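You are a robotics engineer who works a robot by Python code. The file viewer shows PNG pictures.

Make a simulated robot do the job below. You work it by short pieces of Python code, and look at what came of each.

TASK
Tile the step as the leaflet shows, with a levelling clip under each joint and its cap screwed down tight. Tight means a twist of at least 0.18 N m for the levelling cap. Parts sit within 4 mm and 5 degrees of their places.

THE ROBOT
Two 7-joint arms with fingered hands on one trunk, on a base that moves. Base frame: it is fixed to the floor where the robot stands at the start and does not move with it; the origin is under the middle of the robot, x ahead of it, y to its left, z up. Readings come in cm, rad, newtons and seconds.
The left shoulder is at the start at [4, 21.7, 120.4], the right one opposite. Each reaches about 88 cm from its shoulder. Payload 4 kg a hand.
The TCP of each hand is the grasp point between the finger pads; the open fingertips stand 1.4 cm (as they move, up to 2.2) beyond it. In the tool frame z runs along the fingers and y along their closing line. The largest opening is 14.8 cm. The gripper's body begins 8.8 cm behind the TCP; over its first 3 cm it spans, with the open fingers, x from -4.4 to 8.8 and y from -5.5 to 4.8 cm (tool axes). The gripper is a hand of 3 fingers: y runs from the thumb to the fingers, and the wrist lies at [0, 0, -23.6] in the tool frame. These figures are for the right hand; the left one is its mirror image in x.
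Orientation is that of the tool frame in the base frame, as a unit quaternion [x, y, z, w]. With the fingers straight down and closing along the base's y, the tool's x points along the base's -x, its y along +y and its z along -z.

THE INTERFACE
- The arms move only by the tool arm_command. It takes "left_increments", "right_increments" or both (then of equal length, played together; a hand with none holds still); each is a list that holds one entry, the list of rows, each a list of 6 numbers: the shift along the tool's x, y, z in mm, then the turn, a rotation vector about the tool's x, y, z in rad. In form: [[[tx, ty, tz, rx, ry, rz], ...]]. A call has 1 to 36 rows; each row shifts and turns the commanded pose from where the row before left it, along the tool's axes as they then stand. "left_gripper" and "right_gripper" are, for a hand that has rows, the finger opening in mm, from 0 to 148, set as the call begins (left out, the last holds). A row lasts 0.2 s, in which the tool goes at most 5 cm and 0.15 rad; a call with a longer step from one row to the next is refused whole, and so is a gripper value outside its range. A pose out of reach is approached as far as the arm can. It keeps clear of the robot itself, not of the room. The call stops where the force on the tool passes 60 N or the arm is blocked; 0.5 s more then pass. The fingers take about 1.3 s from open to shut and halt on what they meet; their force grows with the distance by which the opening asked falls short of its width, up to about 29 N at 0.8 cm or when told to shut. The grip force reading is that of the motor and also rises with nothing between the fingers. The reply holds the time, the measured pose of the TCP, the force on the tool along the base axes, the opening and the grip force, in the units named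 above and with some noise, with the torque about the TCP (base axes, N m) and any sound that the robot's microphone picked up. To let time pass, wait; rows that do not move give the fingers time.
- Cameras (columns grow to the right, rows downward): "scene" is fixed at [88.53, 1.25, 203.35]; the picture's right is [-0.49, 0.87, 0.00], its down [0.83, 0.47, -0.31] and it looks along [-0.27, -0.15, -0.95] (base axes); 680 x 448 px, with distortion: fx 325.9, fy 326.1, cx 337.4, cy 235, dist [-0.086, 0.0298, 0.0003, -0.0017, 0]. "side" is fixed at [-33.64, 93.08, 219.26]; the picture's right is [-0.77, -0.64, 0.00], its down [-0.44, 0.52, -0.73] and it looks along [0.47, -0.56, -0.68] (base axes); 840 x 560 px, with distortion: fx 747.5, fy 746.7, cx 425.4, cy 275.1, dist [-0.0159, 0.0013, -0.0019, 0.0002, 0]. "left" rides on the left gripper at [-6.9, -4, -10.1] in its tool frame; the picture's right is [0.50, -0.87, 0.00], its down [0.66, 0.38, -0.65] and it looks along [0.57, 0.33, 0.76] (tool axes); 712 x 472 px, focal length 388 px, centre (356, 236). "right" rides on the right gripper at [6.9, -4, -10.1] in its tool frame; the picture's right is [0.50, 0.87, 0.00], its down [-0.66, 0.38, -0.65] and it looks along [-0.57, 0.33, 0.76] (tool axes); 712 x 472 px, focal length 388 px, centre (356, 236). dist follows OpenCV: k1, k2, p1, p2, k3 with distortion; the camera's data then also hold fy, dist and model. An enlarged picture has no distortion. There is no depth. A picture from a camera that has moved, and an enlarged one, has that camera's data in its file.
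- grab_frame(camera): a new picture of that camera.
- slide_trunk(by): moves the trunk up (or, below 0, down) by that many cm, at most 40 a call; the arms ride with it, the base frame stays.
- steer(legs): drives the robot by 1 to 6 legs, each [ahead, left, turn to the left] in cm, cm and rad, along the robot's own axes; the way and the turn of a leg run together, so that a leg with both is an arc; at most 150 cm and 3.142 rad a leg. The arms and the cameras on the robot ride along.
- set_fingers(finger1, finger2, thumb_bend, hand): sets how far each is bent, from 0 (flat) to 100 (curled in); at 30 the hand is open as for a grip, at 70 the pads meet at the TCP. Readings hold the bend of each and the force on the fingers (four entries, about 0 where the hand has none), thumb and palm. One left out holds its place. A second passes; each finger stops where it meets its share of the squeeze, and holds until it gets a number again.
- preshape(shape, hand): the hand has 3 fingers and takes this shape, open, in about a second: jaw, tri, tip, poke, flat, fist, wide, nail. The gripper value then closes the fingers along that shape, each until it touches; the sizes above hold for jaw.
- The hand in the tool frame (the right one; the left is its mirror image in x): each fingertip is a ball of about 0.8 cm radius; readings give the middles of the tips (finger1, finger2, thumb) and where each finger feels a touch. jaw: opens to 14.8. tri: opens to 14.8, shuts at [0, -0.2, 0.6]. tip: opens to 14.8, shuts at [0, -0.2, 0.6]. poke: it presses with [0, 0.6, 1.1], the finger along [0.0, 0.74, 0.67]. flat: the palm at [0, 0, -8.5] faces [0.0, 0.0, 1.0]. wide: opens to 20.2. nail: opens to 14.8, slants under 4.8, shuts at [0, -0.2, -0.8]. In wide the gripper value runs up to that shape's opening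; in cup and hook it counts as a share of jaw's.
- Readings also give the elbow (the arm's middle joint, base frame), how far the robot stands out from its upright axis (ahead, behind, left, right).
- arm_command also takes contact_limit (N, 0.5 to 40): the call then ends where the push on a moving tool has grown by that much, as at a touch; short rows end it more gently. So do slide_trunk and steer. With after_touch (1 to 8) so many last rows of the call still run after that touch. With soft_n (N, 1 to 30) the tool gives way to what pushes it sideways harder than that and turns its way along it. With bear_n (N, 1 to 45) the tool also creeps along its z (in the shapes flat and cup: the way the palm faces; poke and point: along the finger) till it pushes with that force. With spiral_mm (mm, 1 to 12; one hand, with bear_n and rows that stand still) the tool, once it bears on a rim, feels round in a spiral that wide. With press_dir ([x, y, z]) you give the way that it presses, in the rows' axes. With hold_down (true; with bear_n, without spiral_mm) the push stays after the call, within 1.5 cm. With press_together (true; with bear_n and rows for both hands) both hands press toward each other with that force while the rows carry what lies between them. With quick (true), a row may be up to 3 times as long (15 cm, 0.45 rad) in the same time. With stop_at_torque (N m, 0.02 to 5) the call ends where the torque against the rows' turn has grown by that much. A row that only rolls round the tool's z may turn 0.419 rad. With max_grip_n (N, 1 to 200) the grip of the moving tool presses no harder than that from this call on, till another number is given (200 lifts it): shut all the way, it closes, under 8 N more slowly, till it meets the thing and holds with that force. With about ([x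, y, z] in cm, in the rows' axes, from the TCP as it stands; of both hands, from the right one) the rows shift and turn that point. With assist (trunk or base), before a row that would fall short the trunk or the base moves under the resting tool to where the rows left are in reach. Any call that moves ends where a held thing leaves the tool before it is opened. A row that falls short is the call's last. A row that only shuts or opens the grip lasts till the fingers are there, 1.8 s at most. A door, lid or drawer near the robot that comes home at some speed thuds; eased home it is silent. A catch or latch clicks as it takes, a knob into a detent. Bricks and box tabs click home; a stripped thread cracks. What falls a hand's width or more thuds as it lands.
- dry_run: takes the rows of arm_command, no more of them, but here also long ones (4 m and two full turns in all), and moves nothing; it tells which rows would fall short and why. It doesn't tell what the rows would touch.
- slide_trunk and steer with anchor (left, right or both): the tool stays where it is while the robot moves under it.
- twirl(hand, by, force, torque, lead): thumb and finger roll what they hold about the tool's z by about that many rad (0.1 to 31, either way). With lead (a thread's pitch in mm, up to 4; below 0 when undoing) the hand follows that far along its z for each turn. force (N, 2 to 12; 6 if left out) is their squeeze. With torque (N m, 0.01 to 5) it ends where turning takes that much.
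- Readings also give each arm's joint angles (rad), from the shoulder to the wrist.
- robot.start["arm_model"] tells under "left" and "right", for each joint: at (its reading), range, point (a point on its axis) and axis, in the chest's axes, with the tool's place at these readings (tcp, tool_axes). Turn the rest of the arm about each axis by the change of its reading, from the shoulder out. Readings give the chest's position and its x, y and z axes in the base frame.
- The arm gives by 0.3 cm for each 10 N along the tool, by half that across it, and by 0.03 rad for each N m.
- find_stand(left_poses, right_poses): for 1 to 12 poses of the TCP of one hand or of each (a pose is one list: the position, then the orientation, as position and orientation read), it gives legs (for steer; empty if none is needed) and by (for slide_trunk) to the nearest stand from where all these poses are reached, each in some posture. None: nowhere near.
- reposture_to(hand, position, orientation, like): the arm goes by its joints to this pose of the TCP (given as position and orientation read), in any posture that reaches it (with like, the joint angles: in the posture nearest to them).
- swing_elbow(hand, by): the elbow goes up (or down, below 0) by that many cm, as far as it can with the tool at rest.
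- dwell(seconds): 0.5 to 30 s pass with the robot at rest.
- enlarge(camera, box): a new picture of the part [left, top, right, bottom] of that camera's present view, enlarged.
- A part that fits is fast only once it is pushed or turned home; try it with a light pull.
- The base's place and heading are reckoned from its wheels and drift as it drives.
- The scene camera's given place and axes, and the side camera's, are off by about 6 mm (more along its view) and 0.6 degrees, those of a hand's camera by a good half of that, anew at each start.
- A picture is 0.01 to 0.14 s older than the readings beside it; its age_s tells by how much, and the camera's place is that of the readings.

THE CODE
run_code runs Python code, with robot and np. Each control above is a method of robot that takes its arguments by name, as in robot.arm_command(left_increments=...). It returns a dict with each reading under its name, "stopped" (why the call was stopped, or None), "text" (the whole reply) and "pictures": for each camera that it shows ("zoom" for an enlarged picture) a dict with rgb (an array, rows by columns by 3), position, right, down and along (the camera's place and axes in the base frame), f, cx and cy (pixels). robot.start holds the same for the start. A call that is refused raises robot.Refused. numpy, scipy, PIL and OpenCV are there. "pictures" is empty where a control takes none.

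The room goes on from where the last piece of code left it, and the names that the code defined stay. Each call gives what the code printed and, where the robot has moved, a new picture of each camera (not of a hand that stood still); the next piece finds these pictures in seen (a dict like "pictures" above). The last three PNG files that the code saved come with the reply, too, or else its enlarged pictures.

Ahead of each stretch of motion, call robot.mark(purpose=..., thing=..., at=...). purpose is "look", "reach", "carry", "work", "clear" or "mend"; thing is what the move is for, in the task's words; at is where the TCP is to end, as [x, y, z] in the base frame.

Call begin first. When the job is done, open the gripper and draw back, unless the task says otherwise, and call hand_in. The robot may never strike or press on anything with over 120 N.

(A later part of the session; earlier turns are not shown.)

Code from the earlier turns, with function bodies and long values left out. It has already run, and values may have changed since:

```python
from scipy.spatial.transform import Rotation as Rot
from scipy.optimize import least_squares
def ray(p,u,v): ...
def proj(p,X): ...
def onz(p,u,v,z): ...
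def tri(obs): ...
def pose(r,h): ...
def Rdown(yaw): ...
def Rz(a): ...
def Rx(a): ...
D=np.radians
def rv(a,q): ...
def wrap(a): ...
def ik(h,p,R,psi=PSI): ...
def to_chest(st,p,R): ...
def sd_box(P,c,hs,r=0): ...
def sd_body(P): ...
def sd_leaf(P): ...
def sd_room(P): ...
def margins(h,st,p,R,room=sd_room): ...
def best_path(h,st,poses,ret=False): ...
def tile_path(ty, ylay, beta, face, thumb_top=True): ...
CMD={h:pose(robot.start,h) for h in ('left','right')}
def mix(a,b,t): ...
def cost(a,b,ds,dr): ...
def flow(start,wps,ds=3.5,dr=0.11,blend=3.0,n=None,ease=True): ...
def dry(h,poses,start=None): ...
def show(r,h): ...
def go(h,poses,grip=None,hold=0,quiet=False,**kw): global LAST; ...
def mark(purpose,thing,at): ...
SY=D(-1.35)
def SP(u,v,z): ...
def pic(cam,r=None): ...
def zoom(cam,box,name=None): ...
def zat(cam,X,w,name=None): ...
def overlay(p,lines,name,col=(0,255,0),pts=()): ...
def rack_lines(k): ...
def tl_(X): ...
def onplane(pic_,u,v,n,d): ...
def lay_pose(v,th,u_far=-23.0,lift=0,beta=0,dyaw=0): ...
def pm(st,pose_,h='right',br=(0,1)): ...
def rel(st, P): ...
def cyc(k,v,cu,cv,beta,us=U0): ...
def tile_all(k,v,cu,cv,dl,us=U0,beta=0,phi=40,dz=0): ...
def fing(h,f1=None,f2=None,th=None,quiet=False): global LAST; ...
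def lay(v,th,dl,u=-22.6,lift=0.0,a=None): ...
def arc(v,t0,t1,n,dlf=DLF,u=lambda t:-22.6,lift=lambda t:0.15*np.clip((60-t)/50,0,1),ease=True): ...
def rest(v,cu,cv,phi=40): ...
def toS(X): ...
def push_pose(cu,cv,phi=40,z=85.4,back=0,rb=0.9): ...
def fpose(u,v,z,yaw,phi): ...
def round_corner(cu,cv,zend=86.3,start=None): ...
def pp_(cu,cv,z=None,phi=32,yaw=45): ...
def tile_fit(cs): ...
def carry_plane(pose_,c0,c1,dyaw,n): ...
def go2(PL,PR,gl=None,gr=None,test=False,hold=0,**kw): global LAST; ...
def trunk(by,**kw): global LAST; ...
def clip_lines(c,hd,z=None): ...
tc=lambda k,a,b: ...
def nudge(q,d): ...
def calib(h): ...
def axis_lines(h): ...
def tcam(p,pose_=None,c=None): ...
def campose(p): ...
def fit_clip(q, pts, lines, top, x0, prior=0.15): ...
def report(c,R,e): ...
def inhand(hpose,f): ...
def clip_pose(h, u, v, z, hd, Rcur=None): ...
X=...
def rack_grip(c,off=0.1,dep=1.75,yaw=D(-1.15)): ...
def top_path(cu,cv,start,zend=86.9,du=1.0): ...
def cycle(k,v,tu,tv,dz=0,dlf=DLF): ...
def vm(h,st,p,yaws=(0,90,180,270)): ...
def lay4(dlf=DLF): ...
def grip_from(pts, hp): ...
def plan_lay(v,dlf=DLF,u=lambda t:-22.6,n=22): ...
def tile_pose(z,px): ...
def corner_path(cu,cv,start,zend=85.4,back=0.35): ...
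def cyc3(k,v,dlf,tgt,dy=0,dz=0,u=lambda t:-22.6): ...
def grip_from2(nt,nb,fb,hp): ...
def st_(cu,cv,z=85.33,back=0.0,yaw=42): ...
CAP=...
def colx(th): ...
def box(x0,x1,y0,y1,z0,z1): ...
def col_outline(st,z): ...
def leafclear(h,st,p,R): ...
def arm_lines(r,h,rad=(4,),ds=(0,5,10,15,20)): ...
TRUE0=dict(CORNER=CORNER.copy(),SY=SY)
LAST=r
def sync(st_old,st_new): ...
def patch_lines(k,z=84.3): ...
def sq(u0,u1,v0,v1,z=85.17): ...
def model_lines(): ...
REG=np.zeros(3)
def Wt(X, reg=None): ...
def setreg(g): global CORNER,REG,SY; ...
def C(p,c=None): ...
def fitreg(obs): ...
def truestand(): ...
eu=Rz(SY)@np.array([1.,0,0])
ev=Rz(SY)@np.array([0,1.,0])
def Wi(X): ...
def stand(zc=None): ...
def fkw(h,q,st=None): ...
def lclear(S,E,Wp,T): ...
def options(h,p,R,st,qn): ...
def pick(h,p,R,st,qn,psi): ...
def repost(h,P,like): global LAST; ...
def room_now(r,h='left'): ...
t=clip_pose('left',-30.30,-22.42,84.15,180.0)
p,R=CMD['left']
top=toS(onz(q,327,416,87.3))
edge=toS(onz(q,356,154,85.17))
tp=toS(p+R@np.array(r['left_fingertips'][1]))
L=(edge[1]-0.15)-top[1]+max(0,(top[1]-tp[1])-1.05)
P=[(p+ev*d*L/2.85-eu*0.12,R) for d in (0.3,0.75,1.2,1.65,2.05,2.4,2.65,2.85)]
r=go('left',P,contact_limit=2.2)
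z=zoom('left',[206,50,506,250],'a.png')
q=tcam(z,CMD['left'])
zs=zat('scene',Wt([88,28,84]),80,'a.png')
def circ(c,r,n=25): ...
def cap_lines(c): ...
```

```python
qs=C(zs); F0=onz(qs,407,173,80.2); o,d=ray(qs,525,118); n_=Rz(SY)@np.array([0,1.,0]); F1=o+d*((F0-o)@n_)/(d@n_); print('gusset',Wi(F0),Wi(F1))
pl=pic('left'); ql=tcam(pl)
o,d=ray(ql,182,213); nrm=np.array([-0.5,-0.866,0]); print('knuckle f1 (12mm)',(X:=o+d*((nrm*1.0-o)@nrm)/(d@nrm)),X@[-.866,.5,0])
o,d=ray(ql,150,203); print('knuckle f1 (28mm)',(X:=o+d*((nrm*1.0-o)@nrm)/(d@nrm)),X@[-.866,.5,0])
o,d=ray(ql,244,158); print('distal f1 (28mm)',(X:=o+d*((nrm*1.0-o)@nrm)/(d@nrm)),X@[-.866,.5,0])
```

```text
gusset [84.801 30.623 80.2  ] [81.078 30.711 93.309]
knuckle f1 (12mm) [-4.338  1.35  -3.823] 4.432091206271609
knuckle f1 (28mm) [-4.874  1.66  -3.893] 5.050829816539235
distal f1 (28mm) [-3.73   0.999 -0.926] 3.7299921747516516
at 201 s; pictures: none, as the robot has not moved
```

```python
def hand_spheres(h,T,R):
    S=[]
    for d in ((0,-1),(-.866,.5),(.866,.5)):
        for rr,zz,r_ in ((2.7,0.6,0.9),(4.2,-1,1.0),(5.5,-3.9,1.25),(4.8,-6.5,1.2),(3.8,-9.5,1.5)): S.append((d[0]*rr,d[1]*rr,zz,r_))
    S+=[(0,0,-11.5,4.9),(0,0,-17,3.4),(0,0,-23.6,4.8),(-6.9 if h=='left' else 6.9,-4,-10.6,2.2)]
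    S=np.array(S); return T+S[:,:3]@R.T,S[:,3]
def sd_gus(P):
    L=P-[84.8,30.65,80.2]; dx=(L[...,0]+0.284*L[...,2])/1.04; return np.maximum(np.hypot(np.maximum(dx,0),np.maximum(np.abs(L[...,1])-.3,0)),np.maximum(L[...,2]-22,68-P[...,0]))
def clr(h,q,st):
    T,R,pts=fkw(h,q,st); X,rr=hand_spheres(h,T,R); Xt=Wi(X); Wp=T-23.57*R[:,2]
    u=((Xt-TRUE0['CORNER'])@Rz(TRUE0['SY']))[:,0]
    return dict(T=Wi(T).round(1).tolist(),tilt=round(float(np.degrees(np.arccos(min(1,-R[2,2]))))),leaf=round(float((np.minimum(sd_leaf(Xt),sd_gus(Xt))-rr).min()),1),wall=round(float((23.3-u-rr).min()),1),arm=lclear(pts[0],pts[3],Wp,T)[:2],E=pts[3].round(0).tolist())
cD=Wt(CAP['D']); RD=Rdown(D(240-1.35)+REG[2]); q0=np.array(LAST['left_joint angles'])
for zc,dz in ((127.5,13.3),(117.5,3.3),(119.5,3.3),(127.5,18),(127.5,31)):
    print(zc,dz)
    for a,qq,E,jm,lc in options('left',cD+[0,0,dz],RD,stand(zc),np.array([.2,1.75,-1.9,.9,-.1,1,.4]))[::2]:
        if abs(a)>=140: print('  ',round(a),qq.round(2),E.round(0),round(jm,2),lc)
```

```text
127.5 13.3
   -180 [ 0.43  1.8  -2.01  0.9  -0.28  1.03  0.48] [ 70.  24. 132.] 0.56 [27.8, 15.0, 11.1]
   -170 [ 0.14  1.78 -1.89  0.9  -0.06  1.04  0.37] [ 71.  22. 132.] 0.67 [27.5, 15.0, 11.1]
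   -160 [-0.18  1.76 -1.74  0.9   0.15  1.08  0.25] [ 71.  20. 132.] 0.8 [26.9, 15.0, 11.1]
   -150 [-0.53  1.76 -1.55  0.9   0.34  1.13  0.15] [ 72.  18. 131.] 0.62 [26.0, 15.0, 11.1]
   -140 [-0.88  1.76 -1.37  0.9   0.51  1.2   0.05] [ 72.  17. 130.] 0.27 [24.9, 14.8, 11.1]
   140 [ 1.22  1.93 -2.12  0.9  -1.17  1.2   0.8 ] [ 68.  30. 130.] 0.44 [26.6, 14.5, 11.1]
   150 [ 1.06  1.9  -2.13  0.9  -0.95  1.13  0.75] [ 69.  29. 131.] 0.44 [27.3, 14.7, 11.1]
   160 [ 0.87  1.87 -2.12  0.9  -0.73  1.08  0.68] [ 69.  27. 132.] 0.45 [27.7, 14.9, 11.1]
   170 [ 0.67  1.83 -2.08  0.9  -0.5   1.04  0.58] [ 70.  26. 132.] 0.49 [27.9, 15.0, 11.1]
117.5 3.3
   -180 [ 0.43  1.8  -2.01  0.9  -0.28  1.03  0.48] [ 70.  24. 122.] 0.56 [19.0, 6.8, 11.1]
   -170 [ 0.14  1.78 -1.89  0.9  -0.06  1.04  0.37] [ 71.  22. 122.] 0.67 [18.6, 6.8, 11.1]
   -160 [-0.18  1.76 -1.74  0.9   0.15  1.08  0.25] [ 71.  20. 122.] 0.8 [17.9, 6.8, 11.1]
   -150 [-0.53  1.76 -1.55  0.9   0.34  1.13  0.15] [ 72.  18. 121.] 0.62 [17.1, 6.6, 11.1]
   -140 [-0.88  1.76 -1.37  0.9   0.51  1.2   0.05] [ 72.  17. 120.] 0.27 [16.0, 6.3, 11.1]
   140 [ 1.22  1.93 -2.12  0.9  -1.17  1.2   0.8 ] [ 68.  30. 120.] 0.44 [18.6, 5.6, 11.1]
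   150 [ 1.06  1.9  -2.13  0.9  -0.95  1.13  0.75] [ 69.  29. 121.] 0.44 [19.0, 6.0, 11.1]
   160 [ 0.87  1.87 -2.12  0.9  -0.73  1.08  0.68] [ 69.  27. 122.] 0.45 [19.2, 6.4, 11.1]
   170 [ 0.67  1.83 -2.08  0.9  -0.5   1.04  0.58] [ 70.  26. 122.] 0.49 [19.2, 6.6, 11.1]
119.5 3.3
   -180 [ 0.53  1.76 -2.11  0.86 -0.27  1.02  0.48] [ 71.  24. 122.] 0.45 [19.1, 6.9, 11.1]
   -170 [ 0.21  1.73 -1.95  0.86 -0.05  1.03  0.37] [ 71.  22. 122.] 0.61 [18.7, 7.0, 11.1]
   -160 [-0.2   1.71 -1.71  0.86  0.15  1.06  0.26] [ 71.  20. 122.] 0.83 [18.1, 6.9, 11.1]
   -150 [-0.64  1.71 -1.44  0.86  0.34  1.11  0.16] [ 72.  19. 121.] 0.51 [17.3, 6.7, 11.1]
   -140 [-1.05  1.73 -1.2   0.86  0.52  1.18  0.07] [ 72.  17. 120.] 0.1 [16.4, 6.5, 11.1]
   140 [ 1.33  1.91 -2.23  0.86 -1.16  1.18  0.8 ] [ 68.  30. 120.] 0.33 [18.8, 5.7, 11.1]
   150 [ 1.18  1.87 -2.25  0.86 -0.95  1.11  0.75] [ 69.  29. 121.] 0.32 [19.1, 6.2, 11.1]
   160 [ 1.    1.83 -2.24  0.86 -0.72  1.06  0.68] [ 69.  27. 122.] 0.32 [19.3, 6.5, 11.1]
   170 [ 0.79  1.8  -2.2   0.86 -0.5   1.03  0.59] [ 70.  26. 122.] 0.36 [19.3, 6.8, 11.1]
127.5 18
   -180 [ 0.29  1.9  -1.88  0.95 -0.29  1.09  0.46] [ 70.  24. 136.] 0.67 [31.4, 18.9, 11.1]
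   -170 [ 0.08  1.88 -1.83  0.95 -0.08  1.1   0.35] [ 70.  22. 136.] 0.69 [31.1, 18.9, 11.1]
   -160 [-0.15  1.86 -1.77  0.95  0.12  1.13  0.23] [ 71.  20. 135.] 0.71 [30.4, 18.9, 11.1]
   -150 [-0.4   1.85 -1.7   0.95  0.3   1.19  0.12] [ 71.  18. 134.] 0.72 [29.4, 18.8, 11.1]
   -140 [-0.66  1.84 -1.61  0.95  0.47  1.26  0.02] [ 72.  16. 133.] 0.5 [28.2, 18.7, 11.1]
   140 [ 1.02  1.99 -1.92  0.95 -1.17  1.26  0.79] [ 67.  31. 133.] 0.58 [29.9, 18.5, 11.1]
   150 [ 0.85  1.97 -1.92  0.95 -0.95  1.19  0.74] [ 68.  29. 134.] 0.6 [30.7, 18.6, 11.1]
   160 [ 0.68  1.94 -1.92  0.95 -0.73  1.13  0.66] [ 68.  27. 135.] 0.62 [31.2, 18.8, 11.1]
   170 [ 0.49  1.92 -1.91  0.95 -0.51  1.1   0.57] [ 69.  26. 136.] 0.65 [31.5, 18.8, 11.1]
127.5 31
   -180 [ 0.17  2.1  -1.76  0.94 -0.38  1.36  0.37] [ 67.  23. 143.] 0.46 [39.0, 30.2, 12.1]
   -170 [ 0.03  2.09 -1.81  0.94 -0.2   1.37  0.27] [ 68.  21. 143.] 0.48 [38.6, 30.2, 12.1]
   -160 [-0.11  2.07 -1.85  0.94 -0.02  1.4   0.17] [ 69.  19. 142.] 0.5 [38.0, 30.2, 12.1]
   -150 [-0.25  2.05 -1.88  0.94  0.14  1.45  0.06] [ 69.  17. 142.] 0.52 [37.0, 30.2, 12.1]
   -140 [-0.39  2.03 -1.92  0.94  0.29  1.52 -0.04] [ 70.  16. 140.] 0.54 [35.8, 30.0, 12.1]
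   140 [ 0.69  2.13 -1.57  0.94 -1.17  1.52  0.66] [ 65.  30. 140.] 0.44 [37.4, 29.8, 12.1]
   150 [ 0.56  2.13 -1.62  0.94 -0.97  1.45  0.61] [ 66.  29. 142.] 0.44 [38.3, 30.0, 12.1]
   160 [ 0.43  2.12 -1.67  0.94 -0.77  1.4   0.55] [ 66.  27. 142.] 0.44 [38.8, 30.2, 12.1]
   170 [ 0.3   2.11 -1.72  0.94 -0.58  1.37  0.47] [ 67.  25. 143.] 0.45 [39.1, 30.2, 12.1]
at 201 s; pictures: none, as the robot has not moved
```

```python
st=stand(); p,R=CMD['left']
lift=(p+[3.0,-0.3,8.0],R); qa=pick('left',*lift,st,q0,97)[1]; print(qa.round(2))
qn=np.array([.2,1.75,-1.9,.9,-.1,1,.4])
for dz,dx,psi in ((13.3,-0.5,175),(18,-0.8,170),(24,-0.8,170),(31,-0.8,170)):
    qb=pick('left',cD+[dx,0,dz],RD,st,qn,psi)[1]; print('dz',dz,qb.round(2))
    for t in np.linspace(0,1,13): 
        c=clr('left',qa+(qb-qa)*t,st)
        if t>0.3: print('  ',c)
```

```text
[ 1.42  0.92 -1.67  1.93 -2.24  1.68  2.45]
dz 13.3 [ 0.53  1.83 -2.03  0.94 -0.38  1.    0.54]
   {'T': [56.7, -9.0, 84.0], 'tilt': 33, 'leaf': 5.7, 'wall': 26.5, 'arm': [17.3, 13.5], 'E': [71.0, 7.0, 120.0]}
   {'T': [59.4, -5.0, 82.6], 'tilt': 37, 'leaf': 1.1, 'wall': 22.0, 'arm': [17.2, 8.8], 'E': [71.0, 10.0, 121.0]}
   {'T': [62.6, -1.0, 81.6], 'tilt': 38, 'leaf': -2.8, 'wall': 17.7, 'arm': [17.6, 2.9], 'E': [72.0, 13.0, 121.0]}
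   {'T': [66.4, 3.2, 81.1], 'tilt': 37, 'leaf': -3.9, 'wall': 13.8, 'arm': [18.4, -0.0], 'E': [72.0, 15.0, 122.0]}
   {'T': [70.9, 7.7, 81.2], 'tilt': 33, 'leaf': -1.7, 'wall': 10.3, 'arm': [19.6, -0.1], 'E': [72.0, 18.0, 124.0]}
   {'T': [75.9, 12.5, 82.2], 'tilt': 28, 'leaf': 0.3, 'wall': 7.4, 'arm': [21.3, 2.5], 'E': [72.0, 20.0, 126.0]}
   {'T': [81.3, 17.8, 84.4], 'tilt': 20, 'leaf': 2.7, 'wall': 5.0, 'arm': [23.4, 6.0], 'E': [71.0, 22.0, 128.0]}
   {'T': [87.0, 23.3, 88.0], 'tilt': 11, 'leaf': 3.1, 'wall': 3.2, 'arm': [25.8, 10.0], 'E': [71.0, 24.0, 130.0]}
   {'T': [92.6, 28.8, 93.3], 'tilt': 0, 'leaf': 4.9, 'wall': 1.9, 'arm': [28.4, 14.8], 'E': [70.0, 25.0, 133.0]}
dz 18 [ 0.48  1.94 -1.9   1.02 -0.51  1.05  0.59]
   {'T': [57.7, -8.6, 84.7], 'tilt': 32, 'leaf': 5.0, 'wall': 25.9, 'arm': [17.5, 13.2], 'E': [71.0, 8.0, 121.0]}
   {'T': [60.6, -4.3, 83.5], 'tilt': 35, 'leaf': 0.7, 'wall': 21.3, 'arm': [17.6, 8.4], 'E': [72.0, 11.0, 121.0]}
   {'T': [63.8, -0.1, 82.9], 'tilt': 36, 'leaf': -3.0, 'wall': 17.0, 'arm': [18.4, 2.5], 'E': [72.0, 14.0, 122.0]}
   {'T': [67.6, 4.3, 82.9], 'tilt': 35, 'leaf': -4.2, 'wall': 13.1, 'arm': [19.6, 0.2], 'E': [72.0, 17.0, 124.0]}
   {'T': [72.0, 8.9, 83.6], 'tilt': 32, 'leaf': -2.3, 'wall': 9.8, 'arm': [21.4, 1.0], 'E': [72.0, 20.0, 126.0]}
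   {'T': [76.7, 13.7, 85.2], 'tilt': 27, 'leaf': -0.6, 'wall': 7.0, 'arm': [23.6, 4.5], 'E': [71.0, 22.0, 128.0]}
   {'T': [81.9, 18.7, 88.0], 'tilt': 19, 'leaf': 1.2, 'wall': 4.8, 'arm': [26.3, 8.5], 'E': [71.0, 24.0, 131.0]}
   {'T': [87.1, 23.8, 92.2], 'tilt': 10, 'leaf': 2.0, 'wall': 3.2, 'arm': [29.2, 13.1], 'E': [70.0, 25.0, 133.0]}
   {'T': [92.3, 28.8, 98.0], 'tilt': 0, 'leaf': 4.5, 'wall': 2.2, 'arm': [32.4, 18.4], 'E': [69.0, 26.0, 137.0]}
dz 24 [ 0.37  2.04 -1.79  1.04 -0.53  1.16  0.55]
   {'T': [58.3, -7.0, 85.1], 'tilt': 33, 'leaf': 3.9, 'wall': 25.0, 'arm': [17.5, 12.5], 'E': [71.0, 9.0, 121.0]}
   {'T': [61.3, -2.4, 84.3], 'tilt': 37, 'leaf': 0.6, 'wall': 20.3, 'arm': [18.0, 7.2], 'E': [72.0, 13.0, 122.0]}
   {'T': [64.6, 2.2, 84.2], 'tilt': 38, 'leaf': -3.9, 'wall': 16.0, 'arm': [19.1, 0.9], 'E': [72.0, 16.0, 123.0]}
   {'T': [68.3, 6.7, 84.8], 'tilt': 37, 'leaf': -4.3, 'wall': 12.1, 'arm': [20.9, 0.2], 'E': [72.0, 19.0, 125.0]}
   {'T': [72.6, 11.3, 86.2], 'tilt': 33, 'leaf': -2.0, 'wall': 8.8, 'arm': [23.3, 2.9], 'E': [71.0, 21.0, 128.0]}
   {'T': [77.3, 16.0, 88.6], 'tilt': 27, 'leaf': -1.7, 'wall': 6.2, 'arm': [26.1, 7.0], 'E': [71.0, 23.0, 130.0]}
   {'T': [82.3, 20.6, 92.2], 'tilt': 20, 'leaf': -0.8, 'wall': 4.1, 'arm': [29.3, 11.7], 'E': [70.0, 25.0, 134.0]}
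   {'T': [87.4, 24.9, 97.3], 'tilt': 11, 'leaf': 1.3, 'wall': 2.9, 'arm': [32.8, 17.2], 'E': [69.0, 25.0, 137.0]}
   {'T': [92.3, 28.8, 104.0], 'tilt': 0, 'leaf': 3.8, 'wall': 2.2, 'arm': [36.4, 23.6], 'E': [68.0, 26.0, 140.0]}
dz 31 [ 0.3   2.14 -1.72  1.01 -0.56  1.32  0.48]
   {'T': [59.6, -5.3, 85.6], 'tilt': 34, 'leaf': 2.9, 'wall': 23.7, 'arm': [17.7, 11.5], 'E': [72.0, 10.0, 121.0]}
   {'T': [62.6, -0.2, 85.3], 'tilt': 38, 'leaf': -0.5, 'wall': 18.7, 'arm': [18.5, 5.7], 'E': [72.0, 14.0, 123.0]}
   {'T': [66.0, 4.7, 85.8], 'tilt': 39, 'leaf': -5.0, 'wall': 14.3, 'arm': [20.1, -0.2], 'E': [72.0, 17.0, 124.0]}
   {'T': [69.8, 9.4, 87.1], 'tilt': 38, 'leaf': -4.1, 'wall': 10.4, 'arm': [22.3, 1.5], 'E': [72.0, 20.0, 127.0]}
   {'T': [73.9, 14.0, 89.3], 'tilt': 34, 'leaf': -2.3, 'wall': 7.2, 'arm': [25.2, 5.8], 'E': [71.0, 23.0, 130.0]}
   {'T': [78.5, 18.5, 92.7], 'tilt': 28, 'leaf': -2.0, 'wall': 4.8, 'arm': [28.6, 10.6], 'E': [70.0, 24.0, 133.0]}
   {'T': [83.2, 22.6, 97.3], 'tilt': 20, 'leaf': -1.4, 'wall': 3.1, 'arm': [32.3, 16.2], 'E': [69.0, 25.0, 136.0]}
   {'T': [87.9, 26.2, 103.4], 'tilt': 11, 'leaf': 1.1, 'wall': 2.3, 'arm': [36.2, 22.7], 'E': [68.0, 26.0, 140.0]}
   {'T': [92.3, 28.8, 111.0], 'tilt': 0, 'leaf': 7.3, 'wall': 2.2, 'arm': [40.2, 30.0], 'E': [66.0, 25.0, 144.0]}
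at 201 s; pictures: none, as the robot has not moved
```

```python
for L1t,psa in (([89,-4,100],100),([90,4,101],105),([90.5,10,101],105)):
    L1=(Wt(L1t),RD); qa1=pick('left',*L1,st,np.array([1.5,1.4,-1.6,1,-1.8,1.5,1.5]),psa)[1]
    qb=pick('left',cD+[-0.6,0,13.3],RD,st,qn,160)[1]; print(L1t,qa1.round(2),qb.round(2))
    for t in np.linspace(0,1,7): print('  ',clr('left',qa1+(qb-qa1)*t,st))
# rows all the way
W_=[(p+[0.1,-0.3,3.5],R,1.0),(p+[6,0,9.5],Rdown(D(212)),4),(Wt([89,-12,99]),Rdown(D(225)),10),(Wt([91.8,12,99]),RD,6),(cD+[-0.8,0,16],RD)]
P=flow(CMD['left'],W_,ds=4.4,dr=0.12); print(len(P),dry('left',P))
for T,Rr in P:
    X,rr=hand_spheres('left',T,Rr); Xt=Wi(X); u=((Xt-TRUE0['CORNER'])@Rz(TRUE0['SY']))[:,0]
    print(Wi(T).round(1),round(float((np.minimum(sd_leaf(Xt),sd_gus(Xt))-rr).min()),1),round(float((23.3-u-rr).min()),1),pick('left',T,Rr,st,q0,95)[4])
```

```text
[89, -4, 100] [ 0.97  1.62 -1.16  1.23 -1.99  1.68  1.52] [ 0.85  1.88 -2.1   0.95 -0.73  1.04  0.7 ]
   {'T': [89.0, -4.0, 100.0], 'tilt': 0, 'leaf': 1.8, 'wall': 4.7, 'arm': [23.3, 18.5], 'E': [72.0, 19.0, 128.0]}
   {'T': [88.5, 0.4, 96.9], 'tilt': 5, 'leaf': 2.5, 'wall': 3.4, 'arm': [23.8, 16.5], 'E': [72.0, 20.0, 128.0]}
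   {'T': [88.5, 5.1, 94.6], 'tilt': 8, 'leaf': 2.9, 'wall': 2.2, 'arm': [24.5, 15.1], 'E': [71.0, 22.0, 129.0]}
   {'T': [88.8, 10.2, 93.0], 'tilt': 9, 'leaf': 3.8, 'wall': 1.5, 'arm': [25.2, 14.3], 'E': [71.0, 23.0, 130.0]}
   {'T': [89.7, 15.8, 92.2], 'tilt': 9, 'leaf': 4.6, 'wall': 1.2, 'arm': [26.1, 14.0], 'E': [70.0, 25.0, 130.0]}
   {'T': [91.0, 22.0, 92.2], 'tilt': 5, 'leaf': 4.9, 'wall': 1.4, 'arm': [27.2, 14.1], 'E': [70.0, 26.0, 131.0]}
   {'T': [92.5, 28.8, 93.3], 'tilt': 0, 'leaf': 4.8, 'wall': 2.0, 'arm': [28.3, 14.6], 'E': [69.0, 28.0, 132.0]}
[90, 4, 101] [ 1.14  1.79 -1.4   1.29 -1.89  1.62  1.43] [ 0.85  1.88 -2.1   0.95 -0.73  1.04  0.7 ]
   {'T': [90.0, 4.0, 101.0], 'tilt': 0, 'leaf': 2.1, 'wall': 3.9, 'arm': [25.8, 19.8], 'E': [70.0, 25.0, 130.0]}
   {'T': [89.1, 7.1, 97.9], 'tilt': 5, 'leaf': 2.4, 'wall': 3.0, 'arm': [26.0, 17.6], 'E': [70.0, 25.0, 130.0]}
   {'T': [88.7, 10.6, 95.5], 'tilt': 8, 'leaf': 2.7, 'wall': 2.3, 'arm': [26.3, 15.9], 'E': [70.0, 26.0, 130.0]}
   {'T': [88.8, 14.5, 93.8], 'tilt': 9, 'leaf': 3.1, 'wall': 1.9, 'arm': [26.7, 14.8], 'E': [70.0, 26.0, 131.0]}
   {'T': [89.5, 18.8, 92.8], 'tilt': 8, 'leaf': 3.8, 'wall': 1.7, 'arm': [27.1, 14.2], 'E': [70.0, 27.0, 131.0]}
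   {'T': [90.8, 23.5, 92.6], 'tilt': 5, 'leaf': 4.4, 'wall': 1.8, 'arm': [27.7, 14.1], 'E': [69.0, 27.0, 132.0]}
   {'T': [92.5, 28.8, 93.3], 'tilt': 0, 'leaf': 4.8, 'wall': 2.0, 'arm': [28.3, 14.6], 'E': [69.0, 28.0, 132.0]}
[90.5, 10, 101] [ 1.28  1.89 -1.55  1.3  -1.9   1.62  1.33] [ 0.85  1.88 -2.1   0.95 -0.73  1.04  0.7 ]
   {'T': [90.5, 10.0, 101.0], 'tilt': 0, 'leaf': 2.4, 'wall': 3.6, 'arm': [26.5, 19.7], 'E': [69.0, 28.0, 130.0]}
   {'T': [89.4, 12.1, 98.1], 'tilt': 5, 'leaf': 2.5, 'wall': 2.9, 'arm': [26.7, 17.7], 'E': [69.0, 28.0, 130.0]}
   {'T': [88.8, 14.5, 95.9], 'tilt': 8, 'leaf': 2.6, 'wall': 2.4, 'arm': [27.0, 16.1], 'E': [69.0, 28.0, 131.0]}
   {'T': [88.8, 17.4, 94.2], 'tilt': 9, 'leaf': 2.9, 'wall': 2.1, 'arm': [27.3, 15.0], 'E': [69.0, 28.0, 131.0]}
   {'T': [89.4, 20.7, 93.2], 'tilt': 8, 'leaf': 3.5, 'wall': 2.0, 'arm': [27.6, 14.4], 'E': [69.0, 28.0, 131.0]}
   {'T': [90.7, 24.5, 92.8], 'tilt': 5, 'leaf': 4.2, 'wall': 2.0, 'arm': [28.0, 14.2], 'E': [69.0, 28.0, 132.0]}
   {'T': [92.5, 28.8, 93.3], 'tilt': 0, 'leaf': 4.8, 'wall': 2.0, 'arm': [28.3, 14.6], 'E': [69.0, 28.0, 132.0]}
23 every row is in reach
[ 44.5 -26.   89.3] 27.8 47.7 [21.7, 21.7, 32.6]
[ 46.7 -26.   92.8] 27.6 45.5 [21.9, 21.9, 32.4]
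[ 49.9 -25.8  95.5] 26.4 42.3 [22.1, 22.1, 31.2]
[ 53.8 -24.7  96.7] 23.8 38.5 [21.8, 21.8, 28.6]
[ 57.7 -23.3  97. ] 20.6 34.7 [21.4, 21.4, 25.5]
[ 61.7 -21.9  97.3] 17.5 30.8 [21.2, 21.2, 22.4]
[ 65.7 -20.4  97.5] 14.6 26.9 [21.1, 20.7, 19.6]
[ 69.7 -19.   97.8] 11.8 23.1 [21.1, 19.8, 17.0]
[ 73.6 -17.6  98. ] 8.5 19.2 [21.2, 18.8, 14.8]
[ 77.6 -16.1  98.3] 5.2 15.4 [21.3, 17.8, 13.2]
[ 81.5 -14.6  98.5] 2.5 11.6 [21.3, 17.2, 11.6]
[ 85.1 -12.3  98.7] 1.7 8.2 [21.3, 16.9, 10.1]
[87.8 -9.1 98.9] 3.2 5.7 [21.4, 17.1, 8.9]
[89.5 -5.2 99. ] 2.5 4.2 [21.5, 17.3, 8.5]
[90.3 -1.1 99. ] 3.0 3.6 [21.7, 17.4, 8.9]
[90.8  3.1 99. ] 3.4 3.2 [22.1, 17.4, 9.3]
[91.2  7.3 99. ] 3.7 2.8 [22.5, 17.4, 9.7]
[91.6 11.5 98.8] 4.1 2.5 [22.9, 17.2, 10.0]
[91.9 15.7 98.3] 4.3 2.3 [23.3, 16.7, 10.2]
[92.  19.9 97.6] 4.3 2.3 [23.6, 16.1, 10.2]
[92.2 24.  96.9] 4.2 2.3 [23.8, 15.4, 10.3]
[92.2 27.2 96.3] 4.1 2.2 [23.9, 14.9, 10.3]
[92.3 28.8 96. ] 4.1 2.2 [23.9, 14.6, 10.3]
at 201 s; pictures: scene, side
```

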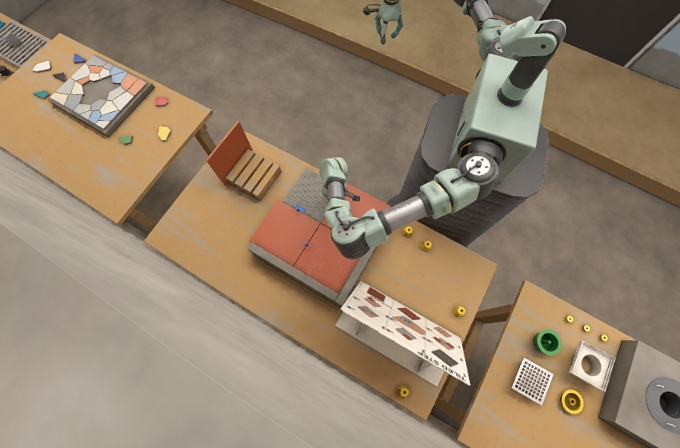

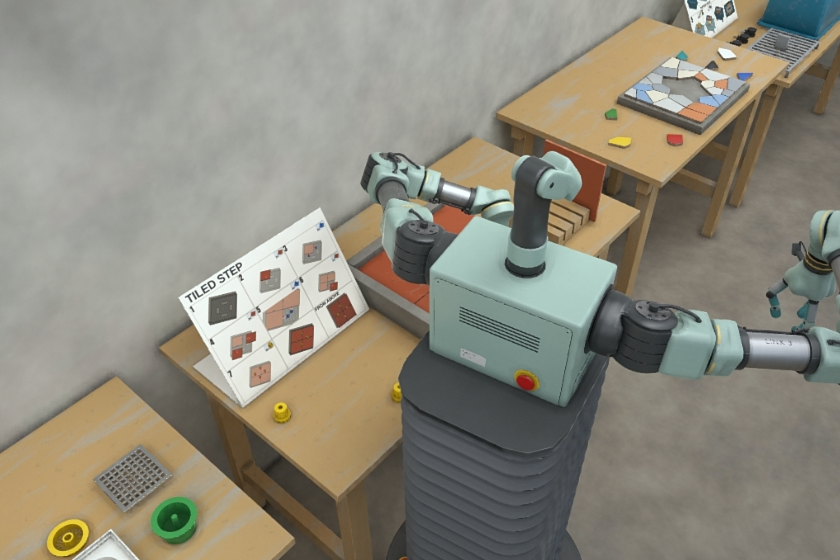

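```python
def chk(P,h='left'):
    o=[]
    for T,Rr in P:
        X,rr=hand_spheres(h,T,Rr); Xt=Wi(X); u=((Xt-TRUE0['CORNER'])@Rz(TRUE0['SY']))[:,0]
        o.append((float((np.minimum(sd_leaf(Xt),sd_gus(Xt))-rr).min()),float((23.3-u-rr).min())))
    return np.array(o).round(1)
p,R=CMD['left']
P0=[(p-ev*0.25+[0,0,0.25],R),(p-ev*0.3+[0,0,1.6],R),(p+[0.5,-0.3,4.2],R)]
P1=flow(P0[-1],[(p+[6,0,9],Rdown(D(212)),4),(Wt([88.5,-24,96]),Rdown(D(228)),7),(Wt([90.8,-10,96]),RD)],ds=4.4,dr=0.12)
P2=flow(P1[-1],[(Wt([91.5,12,96]),RD,6),(cD+[-0.7,0,16],RD)],ds=3.4,dr=0.12)
print(len(P1),len(P2),chk(P1).min(0),chk(P2).min(0),dry('left',P0+P1+P2))
mark('clear','levelling clip',P0[-1][0]); r=go('left',P0,grip=38,quiet=True); print(r['stopped'])
zc=zoom('left',[206,30,506,230],'a.png')
mark('reach','levelling cap',cD+[0,0,3.2]); r=go('left',P1); print(room_now(r))
z3=zat('scene',SP(-24,-22,85),110,'b.png')
```

```text
15 13 [3.4 2.8] [3.4 2.1] every row is in reach
None
left t 205.3 stop: None 
 pos [91.4  -8.52 96.03] err [-0.024 -0.253  0.03 ] rot err deg [-0.391 -0.133 -0.335] 
 F [-0.4, 0.9, 0.3] M [0.0, -0.05, 0.02] gap 3.78 grip 0.1 ff [0.0, 0.1, 0.0, 0.0, 0.0, 0.0] 
 tips [[-2.32, 1.28, 0.62], [2.39, 1.41, 0.59], [0.0, -2.79, 0.53]] q [1.454, 1.396, -1.726, 0.932, -1.892, 1.592, 1.468] elbow [72.14, 11.22, 125.7] chest [13.53, 12.95, 127.25]
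  left joints allow a turn about the tool's z of : [4.363, -1.571]
[21.2, 15.5, 11.8]
at 205 s; pictures: scene, left, side, a.png, b.png
```

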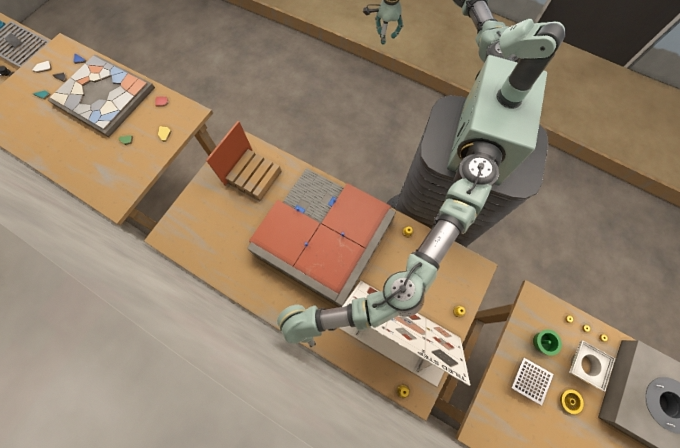

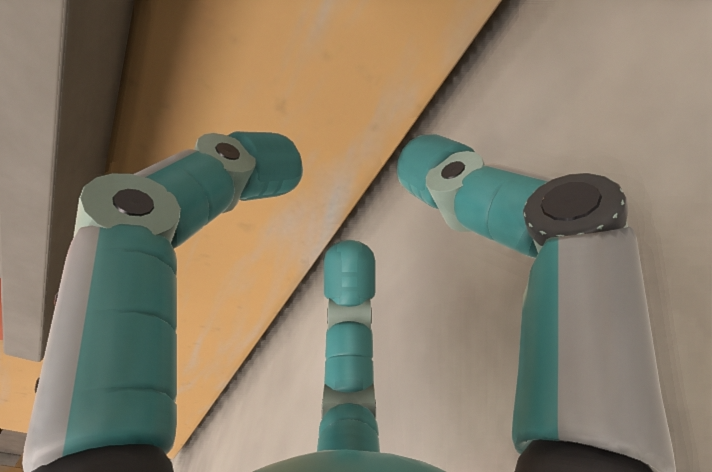

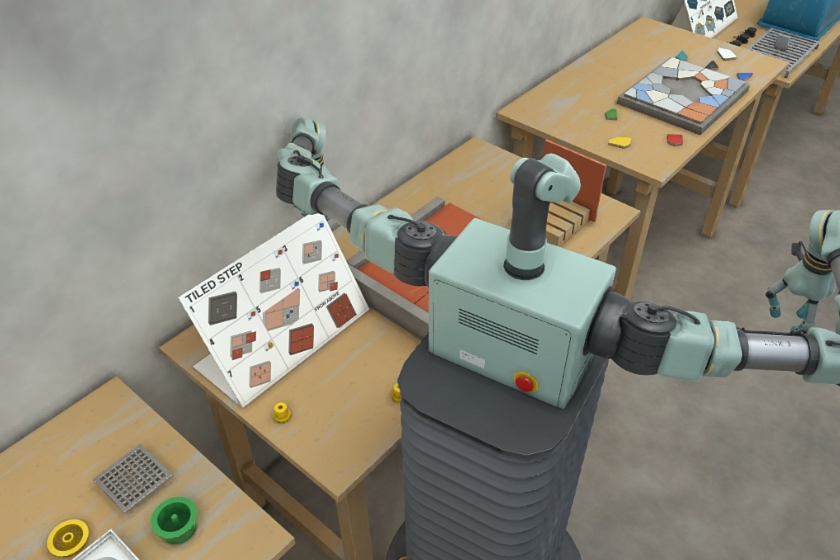

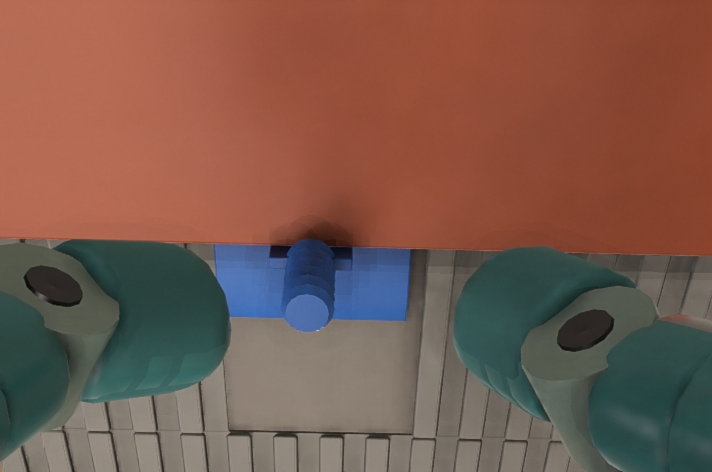

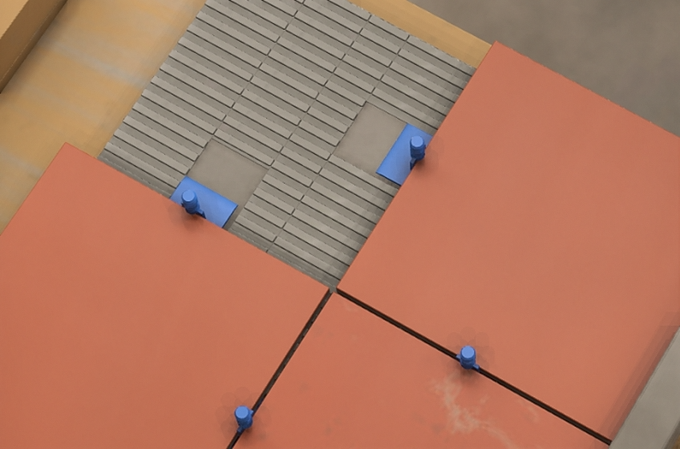

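```python
from scipy.ndimage import map_coordinates, gaussian_filter
def grey(cam,n=4):
    ps=[pic(cam) for _ in range(n)]; return ps[0],np.mean([p['rgb'].astype(float).mean(2) for p in ps],0)
pa,ga=grey('scene'); pb,gb=grey('side'); pc,gc=grey('left')
def samp(p,g,X): uv=proj(C(p),X.reshape(-1,3)); return map_coordinates(g,[uv[:,1],uv[:,0]],order=1,cval=np.nan).reshape(X.shape[:2]),uv
def bp(a,s1=2,s2=10): a=np.where(np.isnan(a),np.nanmean(a),a); return gaussian_filter(a,s1)-gaussian_filter(a,s2)
for name,(p1,g1),(p2,g2),vs,zs_ in (('scene/side',(pa,ga),(pb,gb),np.arange(15,60,.4),np.arange(110,150,.4)),('left/side',(pc,gc),(pb,gb),np.arange(-55,-20,.3),np.arange(84,98,.3))):
    out=[]
    for u in np.arange(20,29,0.5):
        X=np.array([[SP(u,v,zz) for v in vs] for zz in zs_]); A,uv=samp(p1,g1,X); B,uv2=samp(p2,g2,X); A=bp(A); B=bp(B); out.append((float(u),round(float(np.corrcoef(A.ravel(),B.ravel())[0,1]),2)))
    print(name,uv.min(0).round(),uv.max(0).round(),out)
print('table edge',[toS(onz(C(pc),u,v,80)).round(1) for u,v in ((500,0),(400,142),(250,344))])
```

```text
scene/side [325. 405.] [644. 688.] [(20.0, 0.05), (20.5, 0.18), (21.0, 0.18), (21.5, 0.03), (22.0, 0.04), (22.5, 0.52), (23.0, 0.15), (23.5, -0.21), (24.0, -0.1), (24.5, 0.0), (25.0, -0.05), (25.5, 0.04), (26.0, 0.11), (26.5, 0.16), (27.0, 0.11), (27.5, 0.03), (28.0, 0.05), (28.5, 0.08)]
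left/side [228. 316.] [390. 569.] [(20.0, 0.75), (20.5, 0.75), (21.0, 0.64), (21.5, 0.47), (22.0, 0.36), (22.5, 0.25), (23.0, 0.17), (23.5, 0.22), (24.0, 0.23), (24.5, 0.2), (25.0, 0.14), (25.5, 0.06), (26.0, 0.02), (26.5, 0.01), (27.0, 0.02), (27.5, -0.03), (28.0, -0.19), (28.5, -0.24)]
table edge [array([21.5,  4.4, 80. ]), array([21.6, -6.1, 80. ]), array([ 20.9, -36.9,  80. ])]
at 205 s; pictures: none, as the robot has not moved
```

```python
for name,(p1,g1),(p2,g2),vs,zs_ in (('scene/side',(pa,ga),(pb,gb),np.arange(-70,-22,.4),np.arange(100,135,.4)),('scene/side',(pa,ga),(pb,gb),np.arange(-25,5,.4),np.arange(128,160,.4)),('scene/side',(pa,ga),(pb,gb),np.arange(12,30,.4),np.arange(100,125,.4))):
    out=[]
    for u in np.arange(20,27,0.25):
        X=np.array([[SP(u,v,zz) for v in vs] for zz in zs_]); A,uv=samp(p1,g1,X); B,uv2=samp(p2,g2,X); A=bp(A,2,15); B=bp(B,2,15); out.append((float(u),round(float(np.corrcoef(A.ravel(),B.ravel())[0,1]),2)))
    print(name,uv.min(0).round(),uv.max(0).round(),uv2.min(0).round(),uv2.max(0).round(),sorted(out,key=lambda x:-x[1])[:5])
```

```text
scene/side [ 31. 212.] [232. 326.] [328. -18.] [448. 153.] [(22.75, 0.85), (22.5, 0.84), (23.0, 0.58), (22.25, 0.48), (23.25, 0.29)]
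scene/side [ 84. 296.] [293. 421.] [225. -66.] [338. 102.] [(22.5, 0.71), (22.75, 0.7), (22.25, 0.55), (23.0, 0.5), (22.0, 0.38)]
scene/side [323. 387.] [392. 447.] [165. 126.] [245. 242.] [(22.5, 0.82), (22.75, 0.79), (22.25, 0.43), (20.25, 0.4), (20.5, 0.39)]
at 205 s; pictures: none, as the robot has not moved
```

```python
def palm_lines(h):
    p,R=pose(LAST,h); L=[]
    for zz in (-10,-12.5): L.append([p+R@[4.8*np.cos(t),4.8*np.sin(t),zz] for t in np.linspace(0,2*np.pi,25)])
    L.append([p+R@[a,b,-11] for a,b in ((-4.4,-4.8),(4.4,-4.8),(4.4,4.8),(-4.4,4.8),(-4.4,-4.8))])
    L.append([p+R@[4.8*np.cos(t),4.8*np.sin(t),-23.57] for t in np.linspace(0,2*np.pi,25)])
    return L,p+R@[0,0,-13]
L,c=palm_lines('right'); z=zat('side',c,140); overlay(z,L,'a.png')
z=zat('scene',c,90); overlay(z,L,'b.png')
L,c=palm_lines('left'); z=zat('scene',c,70); overlay(z,L+[[SP(22.6,v,119.6) for v in (-20,20)],[SP(22.6,v,107) for v in (-20,20)]],'c.png')
```

```text
at 205 s; pictures: a.png, b.png, c.png
```

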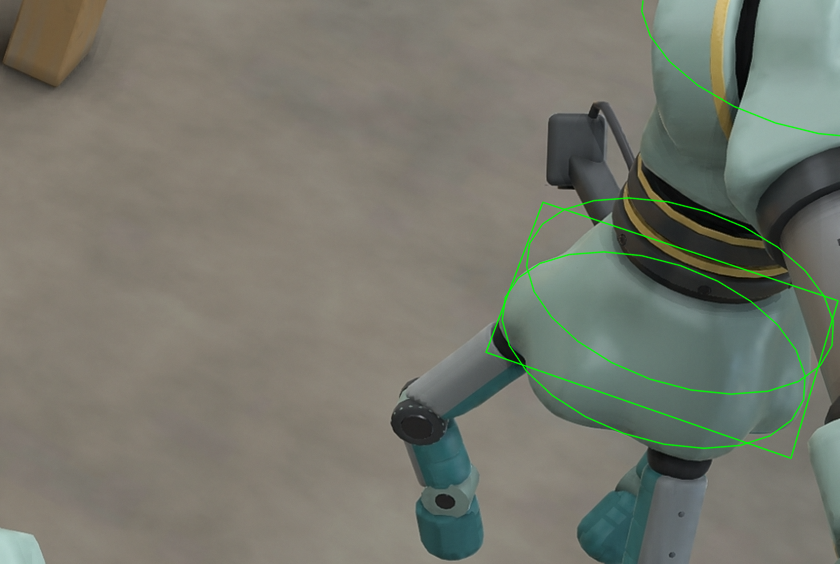

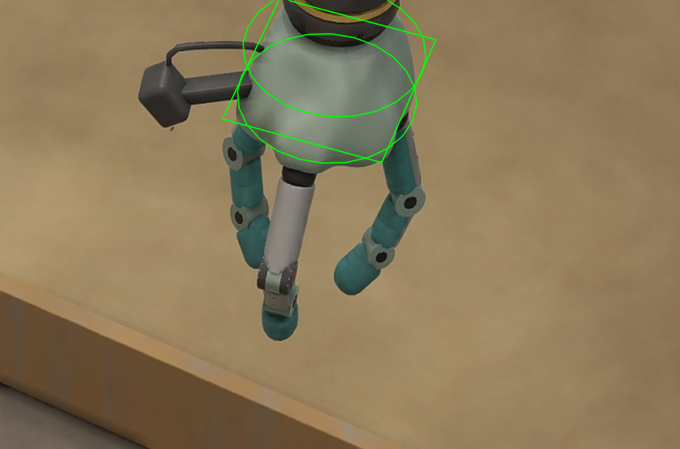

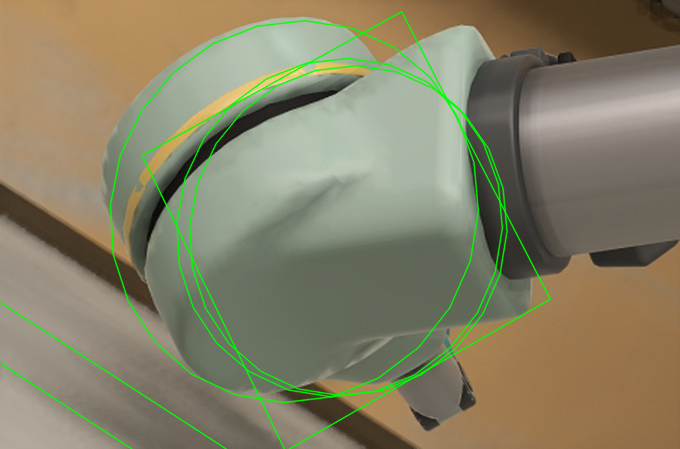

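```python
def chk(P,h='left'):
    o=[]
    for T,Rr in P:
        X,rr=hand_spheres(h,T,Rr); Xt=Wi(X); u=((Xt-TRUE0['CORNER'])@Rz(TRUE0['SY']))[:,0]
        o.append((float((np.minimum(sd_leaf(Xt),sd_gus(Xt))-rr).min()),float((22.6-u-rr).min())))
    return np.array(o).round(1)
RDt=Rot.from_rotvec(-ev*D(5)).as_matrix()@RD; print('tool z',RDt[:,2],toS(cD))
uD,vD,_=toS(cD)
for a,qq,E,jm,lc in options('left',SP(uD-.15,vD,83.1),RDt,stand(117.3),qn)[::2]:
    if abs(a)>=120: print('  ',round(a),qq.round(2),E.round(0),round(jm,2),lc)
P2=flow(CMD['left'],[(SP(16.0,14,95.5),mix((cD,RD),(cD,RDt),0.5)[1],6),(SP(uD-.3,vD,93.1),RDt)],ds=3.2,dr=0.12)
print(len(P2),chk(P2).T,dry('left',P2))
mark('reach','levelling cap',cD+[0,0,3.1]); r=go('left',P2); print(room_now(r))
z=zat('left',cD+[0,0,2],200); overlay(z,cap_lines(cD),'a.png')
```

```text
tool z [ 0.087  0.    -0.996] [16.962 36.21  80.   ]
   -180 [ 0.37  1.87 -1.95  1.07 -0.17  0.81  0.51] [ 70.  24. 124.] 0.61 [21.0, 6.1, 8.9]
   -170 [ 0.11  1.84 -1.86  1.07  0.08  0.83  0.35] [ 71.  22. 124.] 0.71 [20.5, 6.1, 8.9]
   -160 [-0.19  1.82 -1.73  1.07  0.32  0.87  0.2 ] [ 71.  20. 124.] 0.74 [19.7, 6.1, 8.9]
   -150 [-0.5   1.82 -1.58  1.07  0.52  0.95  0.06] [ 72.  18. 123.] 0.65 [18.6, 6.0, 8.9]
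   -140 [-0.82  1.82 -1.43  1.07  0.69  1.04 -0.05] [ 72.  16. 121.] 0.33 [17.3, 5.7, 8.9]
   -130 [-1.11  1.84 -1.3   1.07  0.84  1.14 -0.14] [ 72.  14. 120.] 0.04 [15.9, 5.4, 8.9]
   -120 [-1.38  1.86 -1.2   1.07  0.96  1.26 -0.22] [ 72.  13. 118.] -0.23 [14.3, 4.9, 8.9]
   120 [ 1.46  2.08 -2.02  1.07 -1.6   1.22  1.01] [ 65.  35. 118.] 0.49 [19.4, 3.9, 8.9]
   130 [ 1.31  2.04 -2.05  1.07 -1.4   1.11  1.  ] [ 66.  34. 120.] 0.52 [20.0, 4.4, 8.9]
   140 [ 1.16  2.01 -2.07  1.07 -1.18  1.01  0.96] [ 67.  32. 121.] 0.5 [20.5, 4.9, 8.9]
   150 [ 0.99  1.97 -2.07  1.07 -0.95  0.92  0.89] [ 68.  30. 123.] 0.5 [21.0, 5.4, 8.9]
   160 [ 0.8   1.93 -2.05  1.07 -0.7   0.86  0.79] [ 68.  28. 124.] 0.51 [21.2, 5.7, 8.9]
   170 [ 0.6   1.9  -2.02  1.07 -0.43  0.82  0.66] [ 69.  26. 124.] 0.55 [21.3, 5.9, 8.9]
14 [[3.4 3.4 3.4 3.4 3.4 3.5 3.5 3.6 3.7 3.9 4.  4.2 4.3 4.4]
 [2.1 2.1 2.2 2.2 2.2 2.2 2.2 2.2 2.1 2.1 2.1 2.1 2.  2. ]] every row is in reach
left t 208.7 stop: None 
 pos [92.66 30.48 92.97] err [ 0.206 -0.097 -0.13 ] rot err deg [-0.197  0.194 -0.595] 
 F [1.0, 0.3, -0.2] M [-0.02, 0.0, 0.0] gap 3.78 grip 0.0 ff [0.0, 0.0, 0.0, 0.0, 0.0, 0.0] 
 tips [[-2.32, 1.28, 0.62], [2.39, 1.41, 0.59], [0.0, -2.79, 0.53]] q [1.515, 2.107, -1.948, 1.077, -1.73, 1.333, 0.972] elbow [64.5, 35.57, 125.24] chest [13.61, 13.14, 125.78]
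  left joints allow a turn about the tool's z of : [4.014, -2.094]
[25.0, 12.4, 9.9]
at 209 s; pictures: scene, left, side, a.png
```

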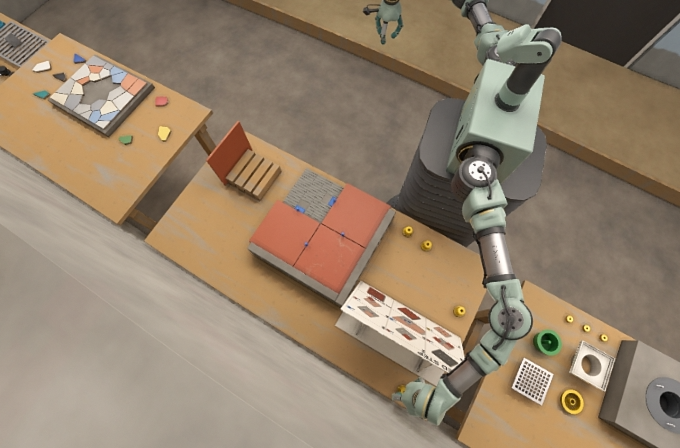

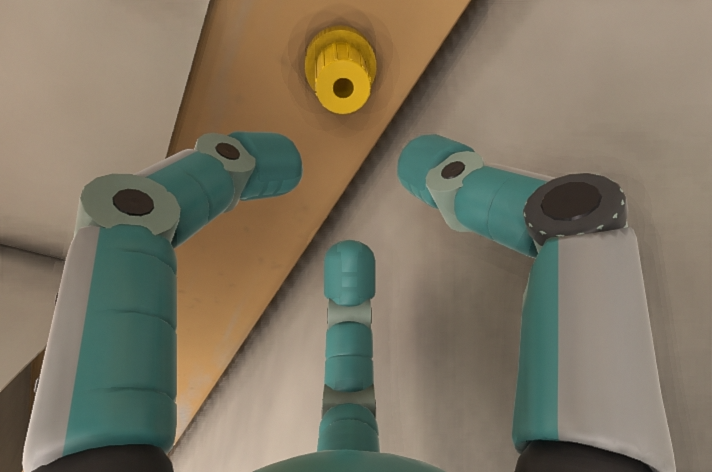

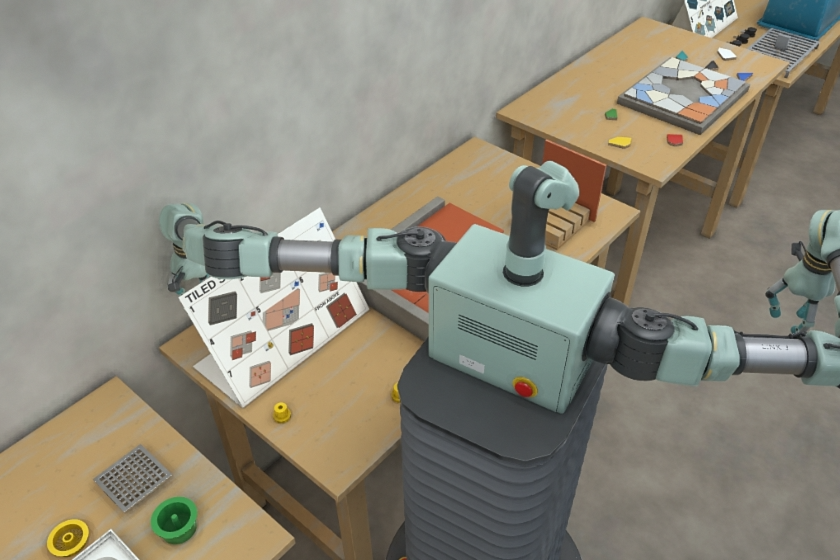

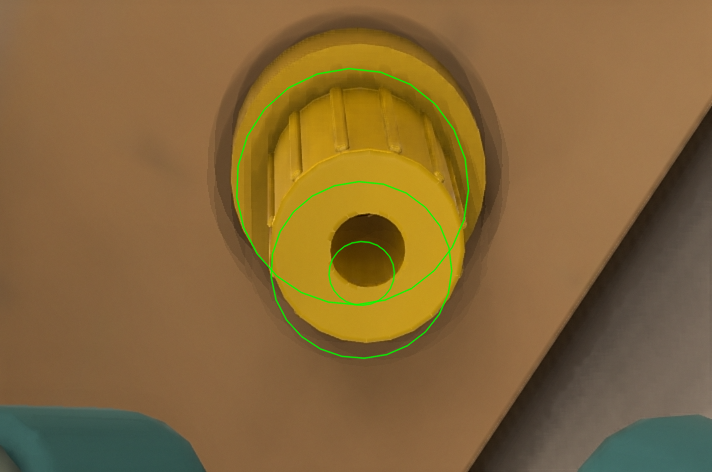

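```python
def fit_cap(q,rim,hole,x0,zfix=None):
    # rim: pixels on the top face's outer circle
    def f(x):
        zt=zfix if zfix is not None else x[2]
        P=np.array([onz(q,u,v,zt) for u,v in rim]); return np.linalg.norm(P[:,:2]-x[:2],axis=1)-x[3]
    s=least_squares(f,np.r_[x0,1.3]); return s.x,s.fun
q=C(z); X,e=tri([(q,368,250),(C(zs),302,342)]); print('top',X,e,toS(X))
x,e=fit_cap(q,[(368,150),(272,245),(365,342),(463,250),(300,180),(435,180),(297,315),(432,315)],None,X,83.32); print(x,e.round(2))
x,e=fit_cap(q,[(368,214),(331,250),(368,286),(405,250)],None,X,83.32); print('hole',x)
x,e=fit_cap(q,[(360,45),(233,165),(485,165),(270,80),(450,85)],None,X,80.6); print('flange',x)
mark('reach','levelling cap',cD+[0,0,3.1])
r=robot.swing_elbow(hand='left',by=9); LAST=r; show(r,'left'); print(room_now(r))
```

```text
top [92.789 30.721 82.758] [0.03, 0.03] [16.996 36.353 82.758]
[92.676 30.9   82.638  1.368] [ 0.02 -0.02  0.    0.   -0.01 -0.01  0.02 -0.01]
hole [92.683 30.915 82.762  0.523]
flange [92.703 30.872 82.746  1.977]
left t 210.6 stop: None 
 pos [92.76 30.48 92.94] err [ 0.306 -0.097 -0.16 ] rot err deg [-0.652 -0.161 -0.504] 
 F [0.0, 0.4, 0.6] M [-0.03, 0.05, 0.0] gap 3.78 grip 0.1 ff [0.0, 0.0, 0.1, 0.0, 0.0, 0.1] 
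 tips [[-2.32, 1.28, 0.62], [2.39, 1.41, 0.59], [0.0, -2.79, 0.53]] q [0.764, 1.951, -2.018, 1.077, -0.675, 0.873, 0.757] elbow [68.16, 28.44, 132.92] chest [13.67, 13.06, 126.09]
[29.4, 13.5, 9.9]
at 211 s; pictures: scene, side
```

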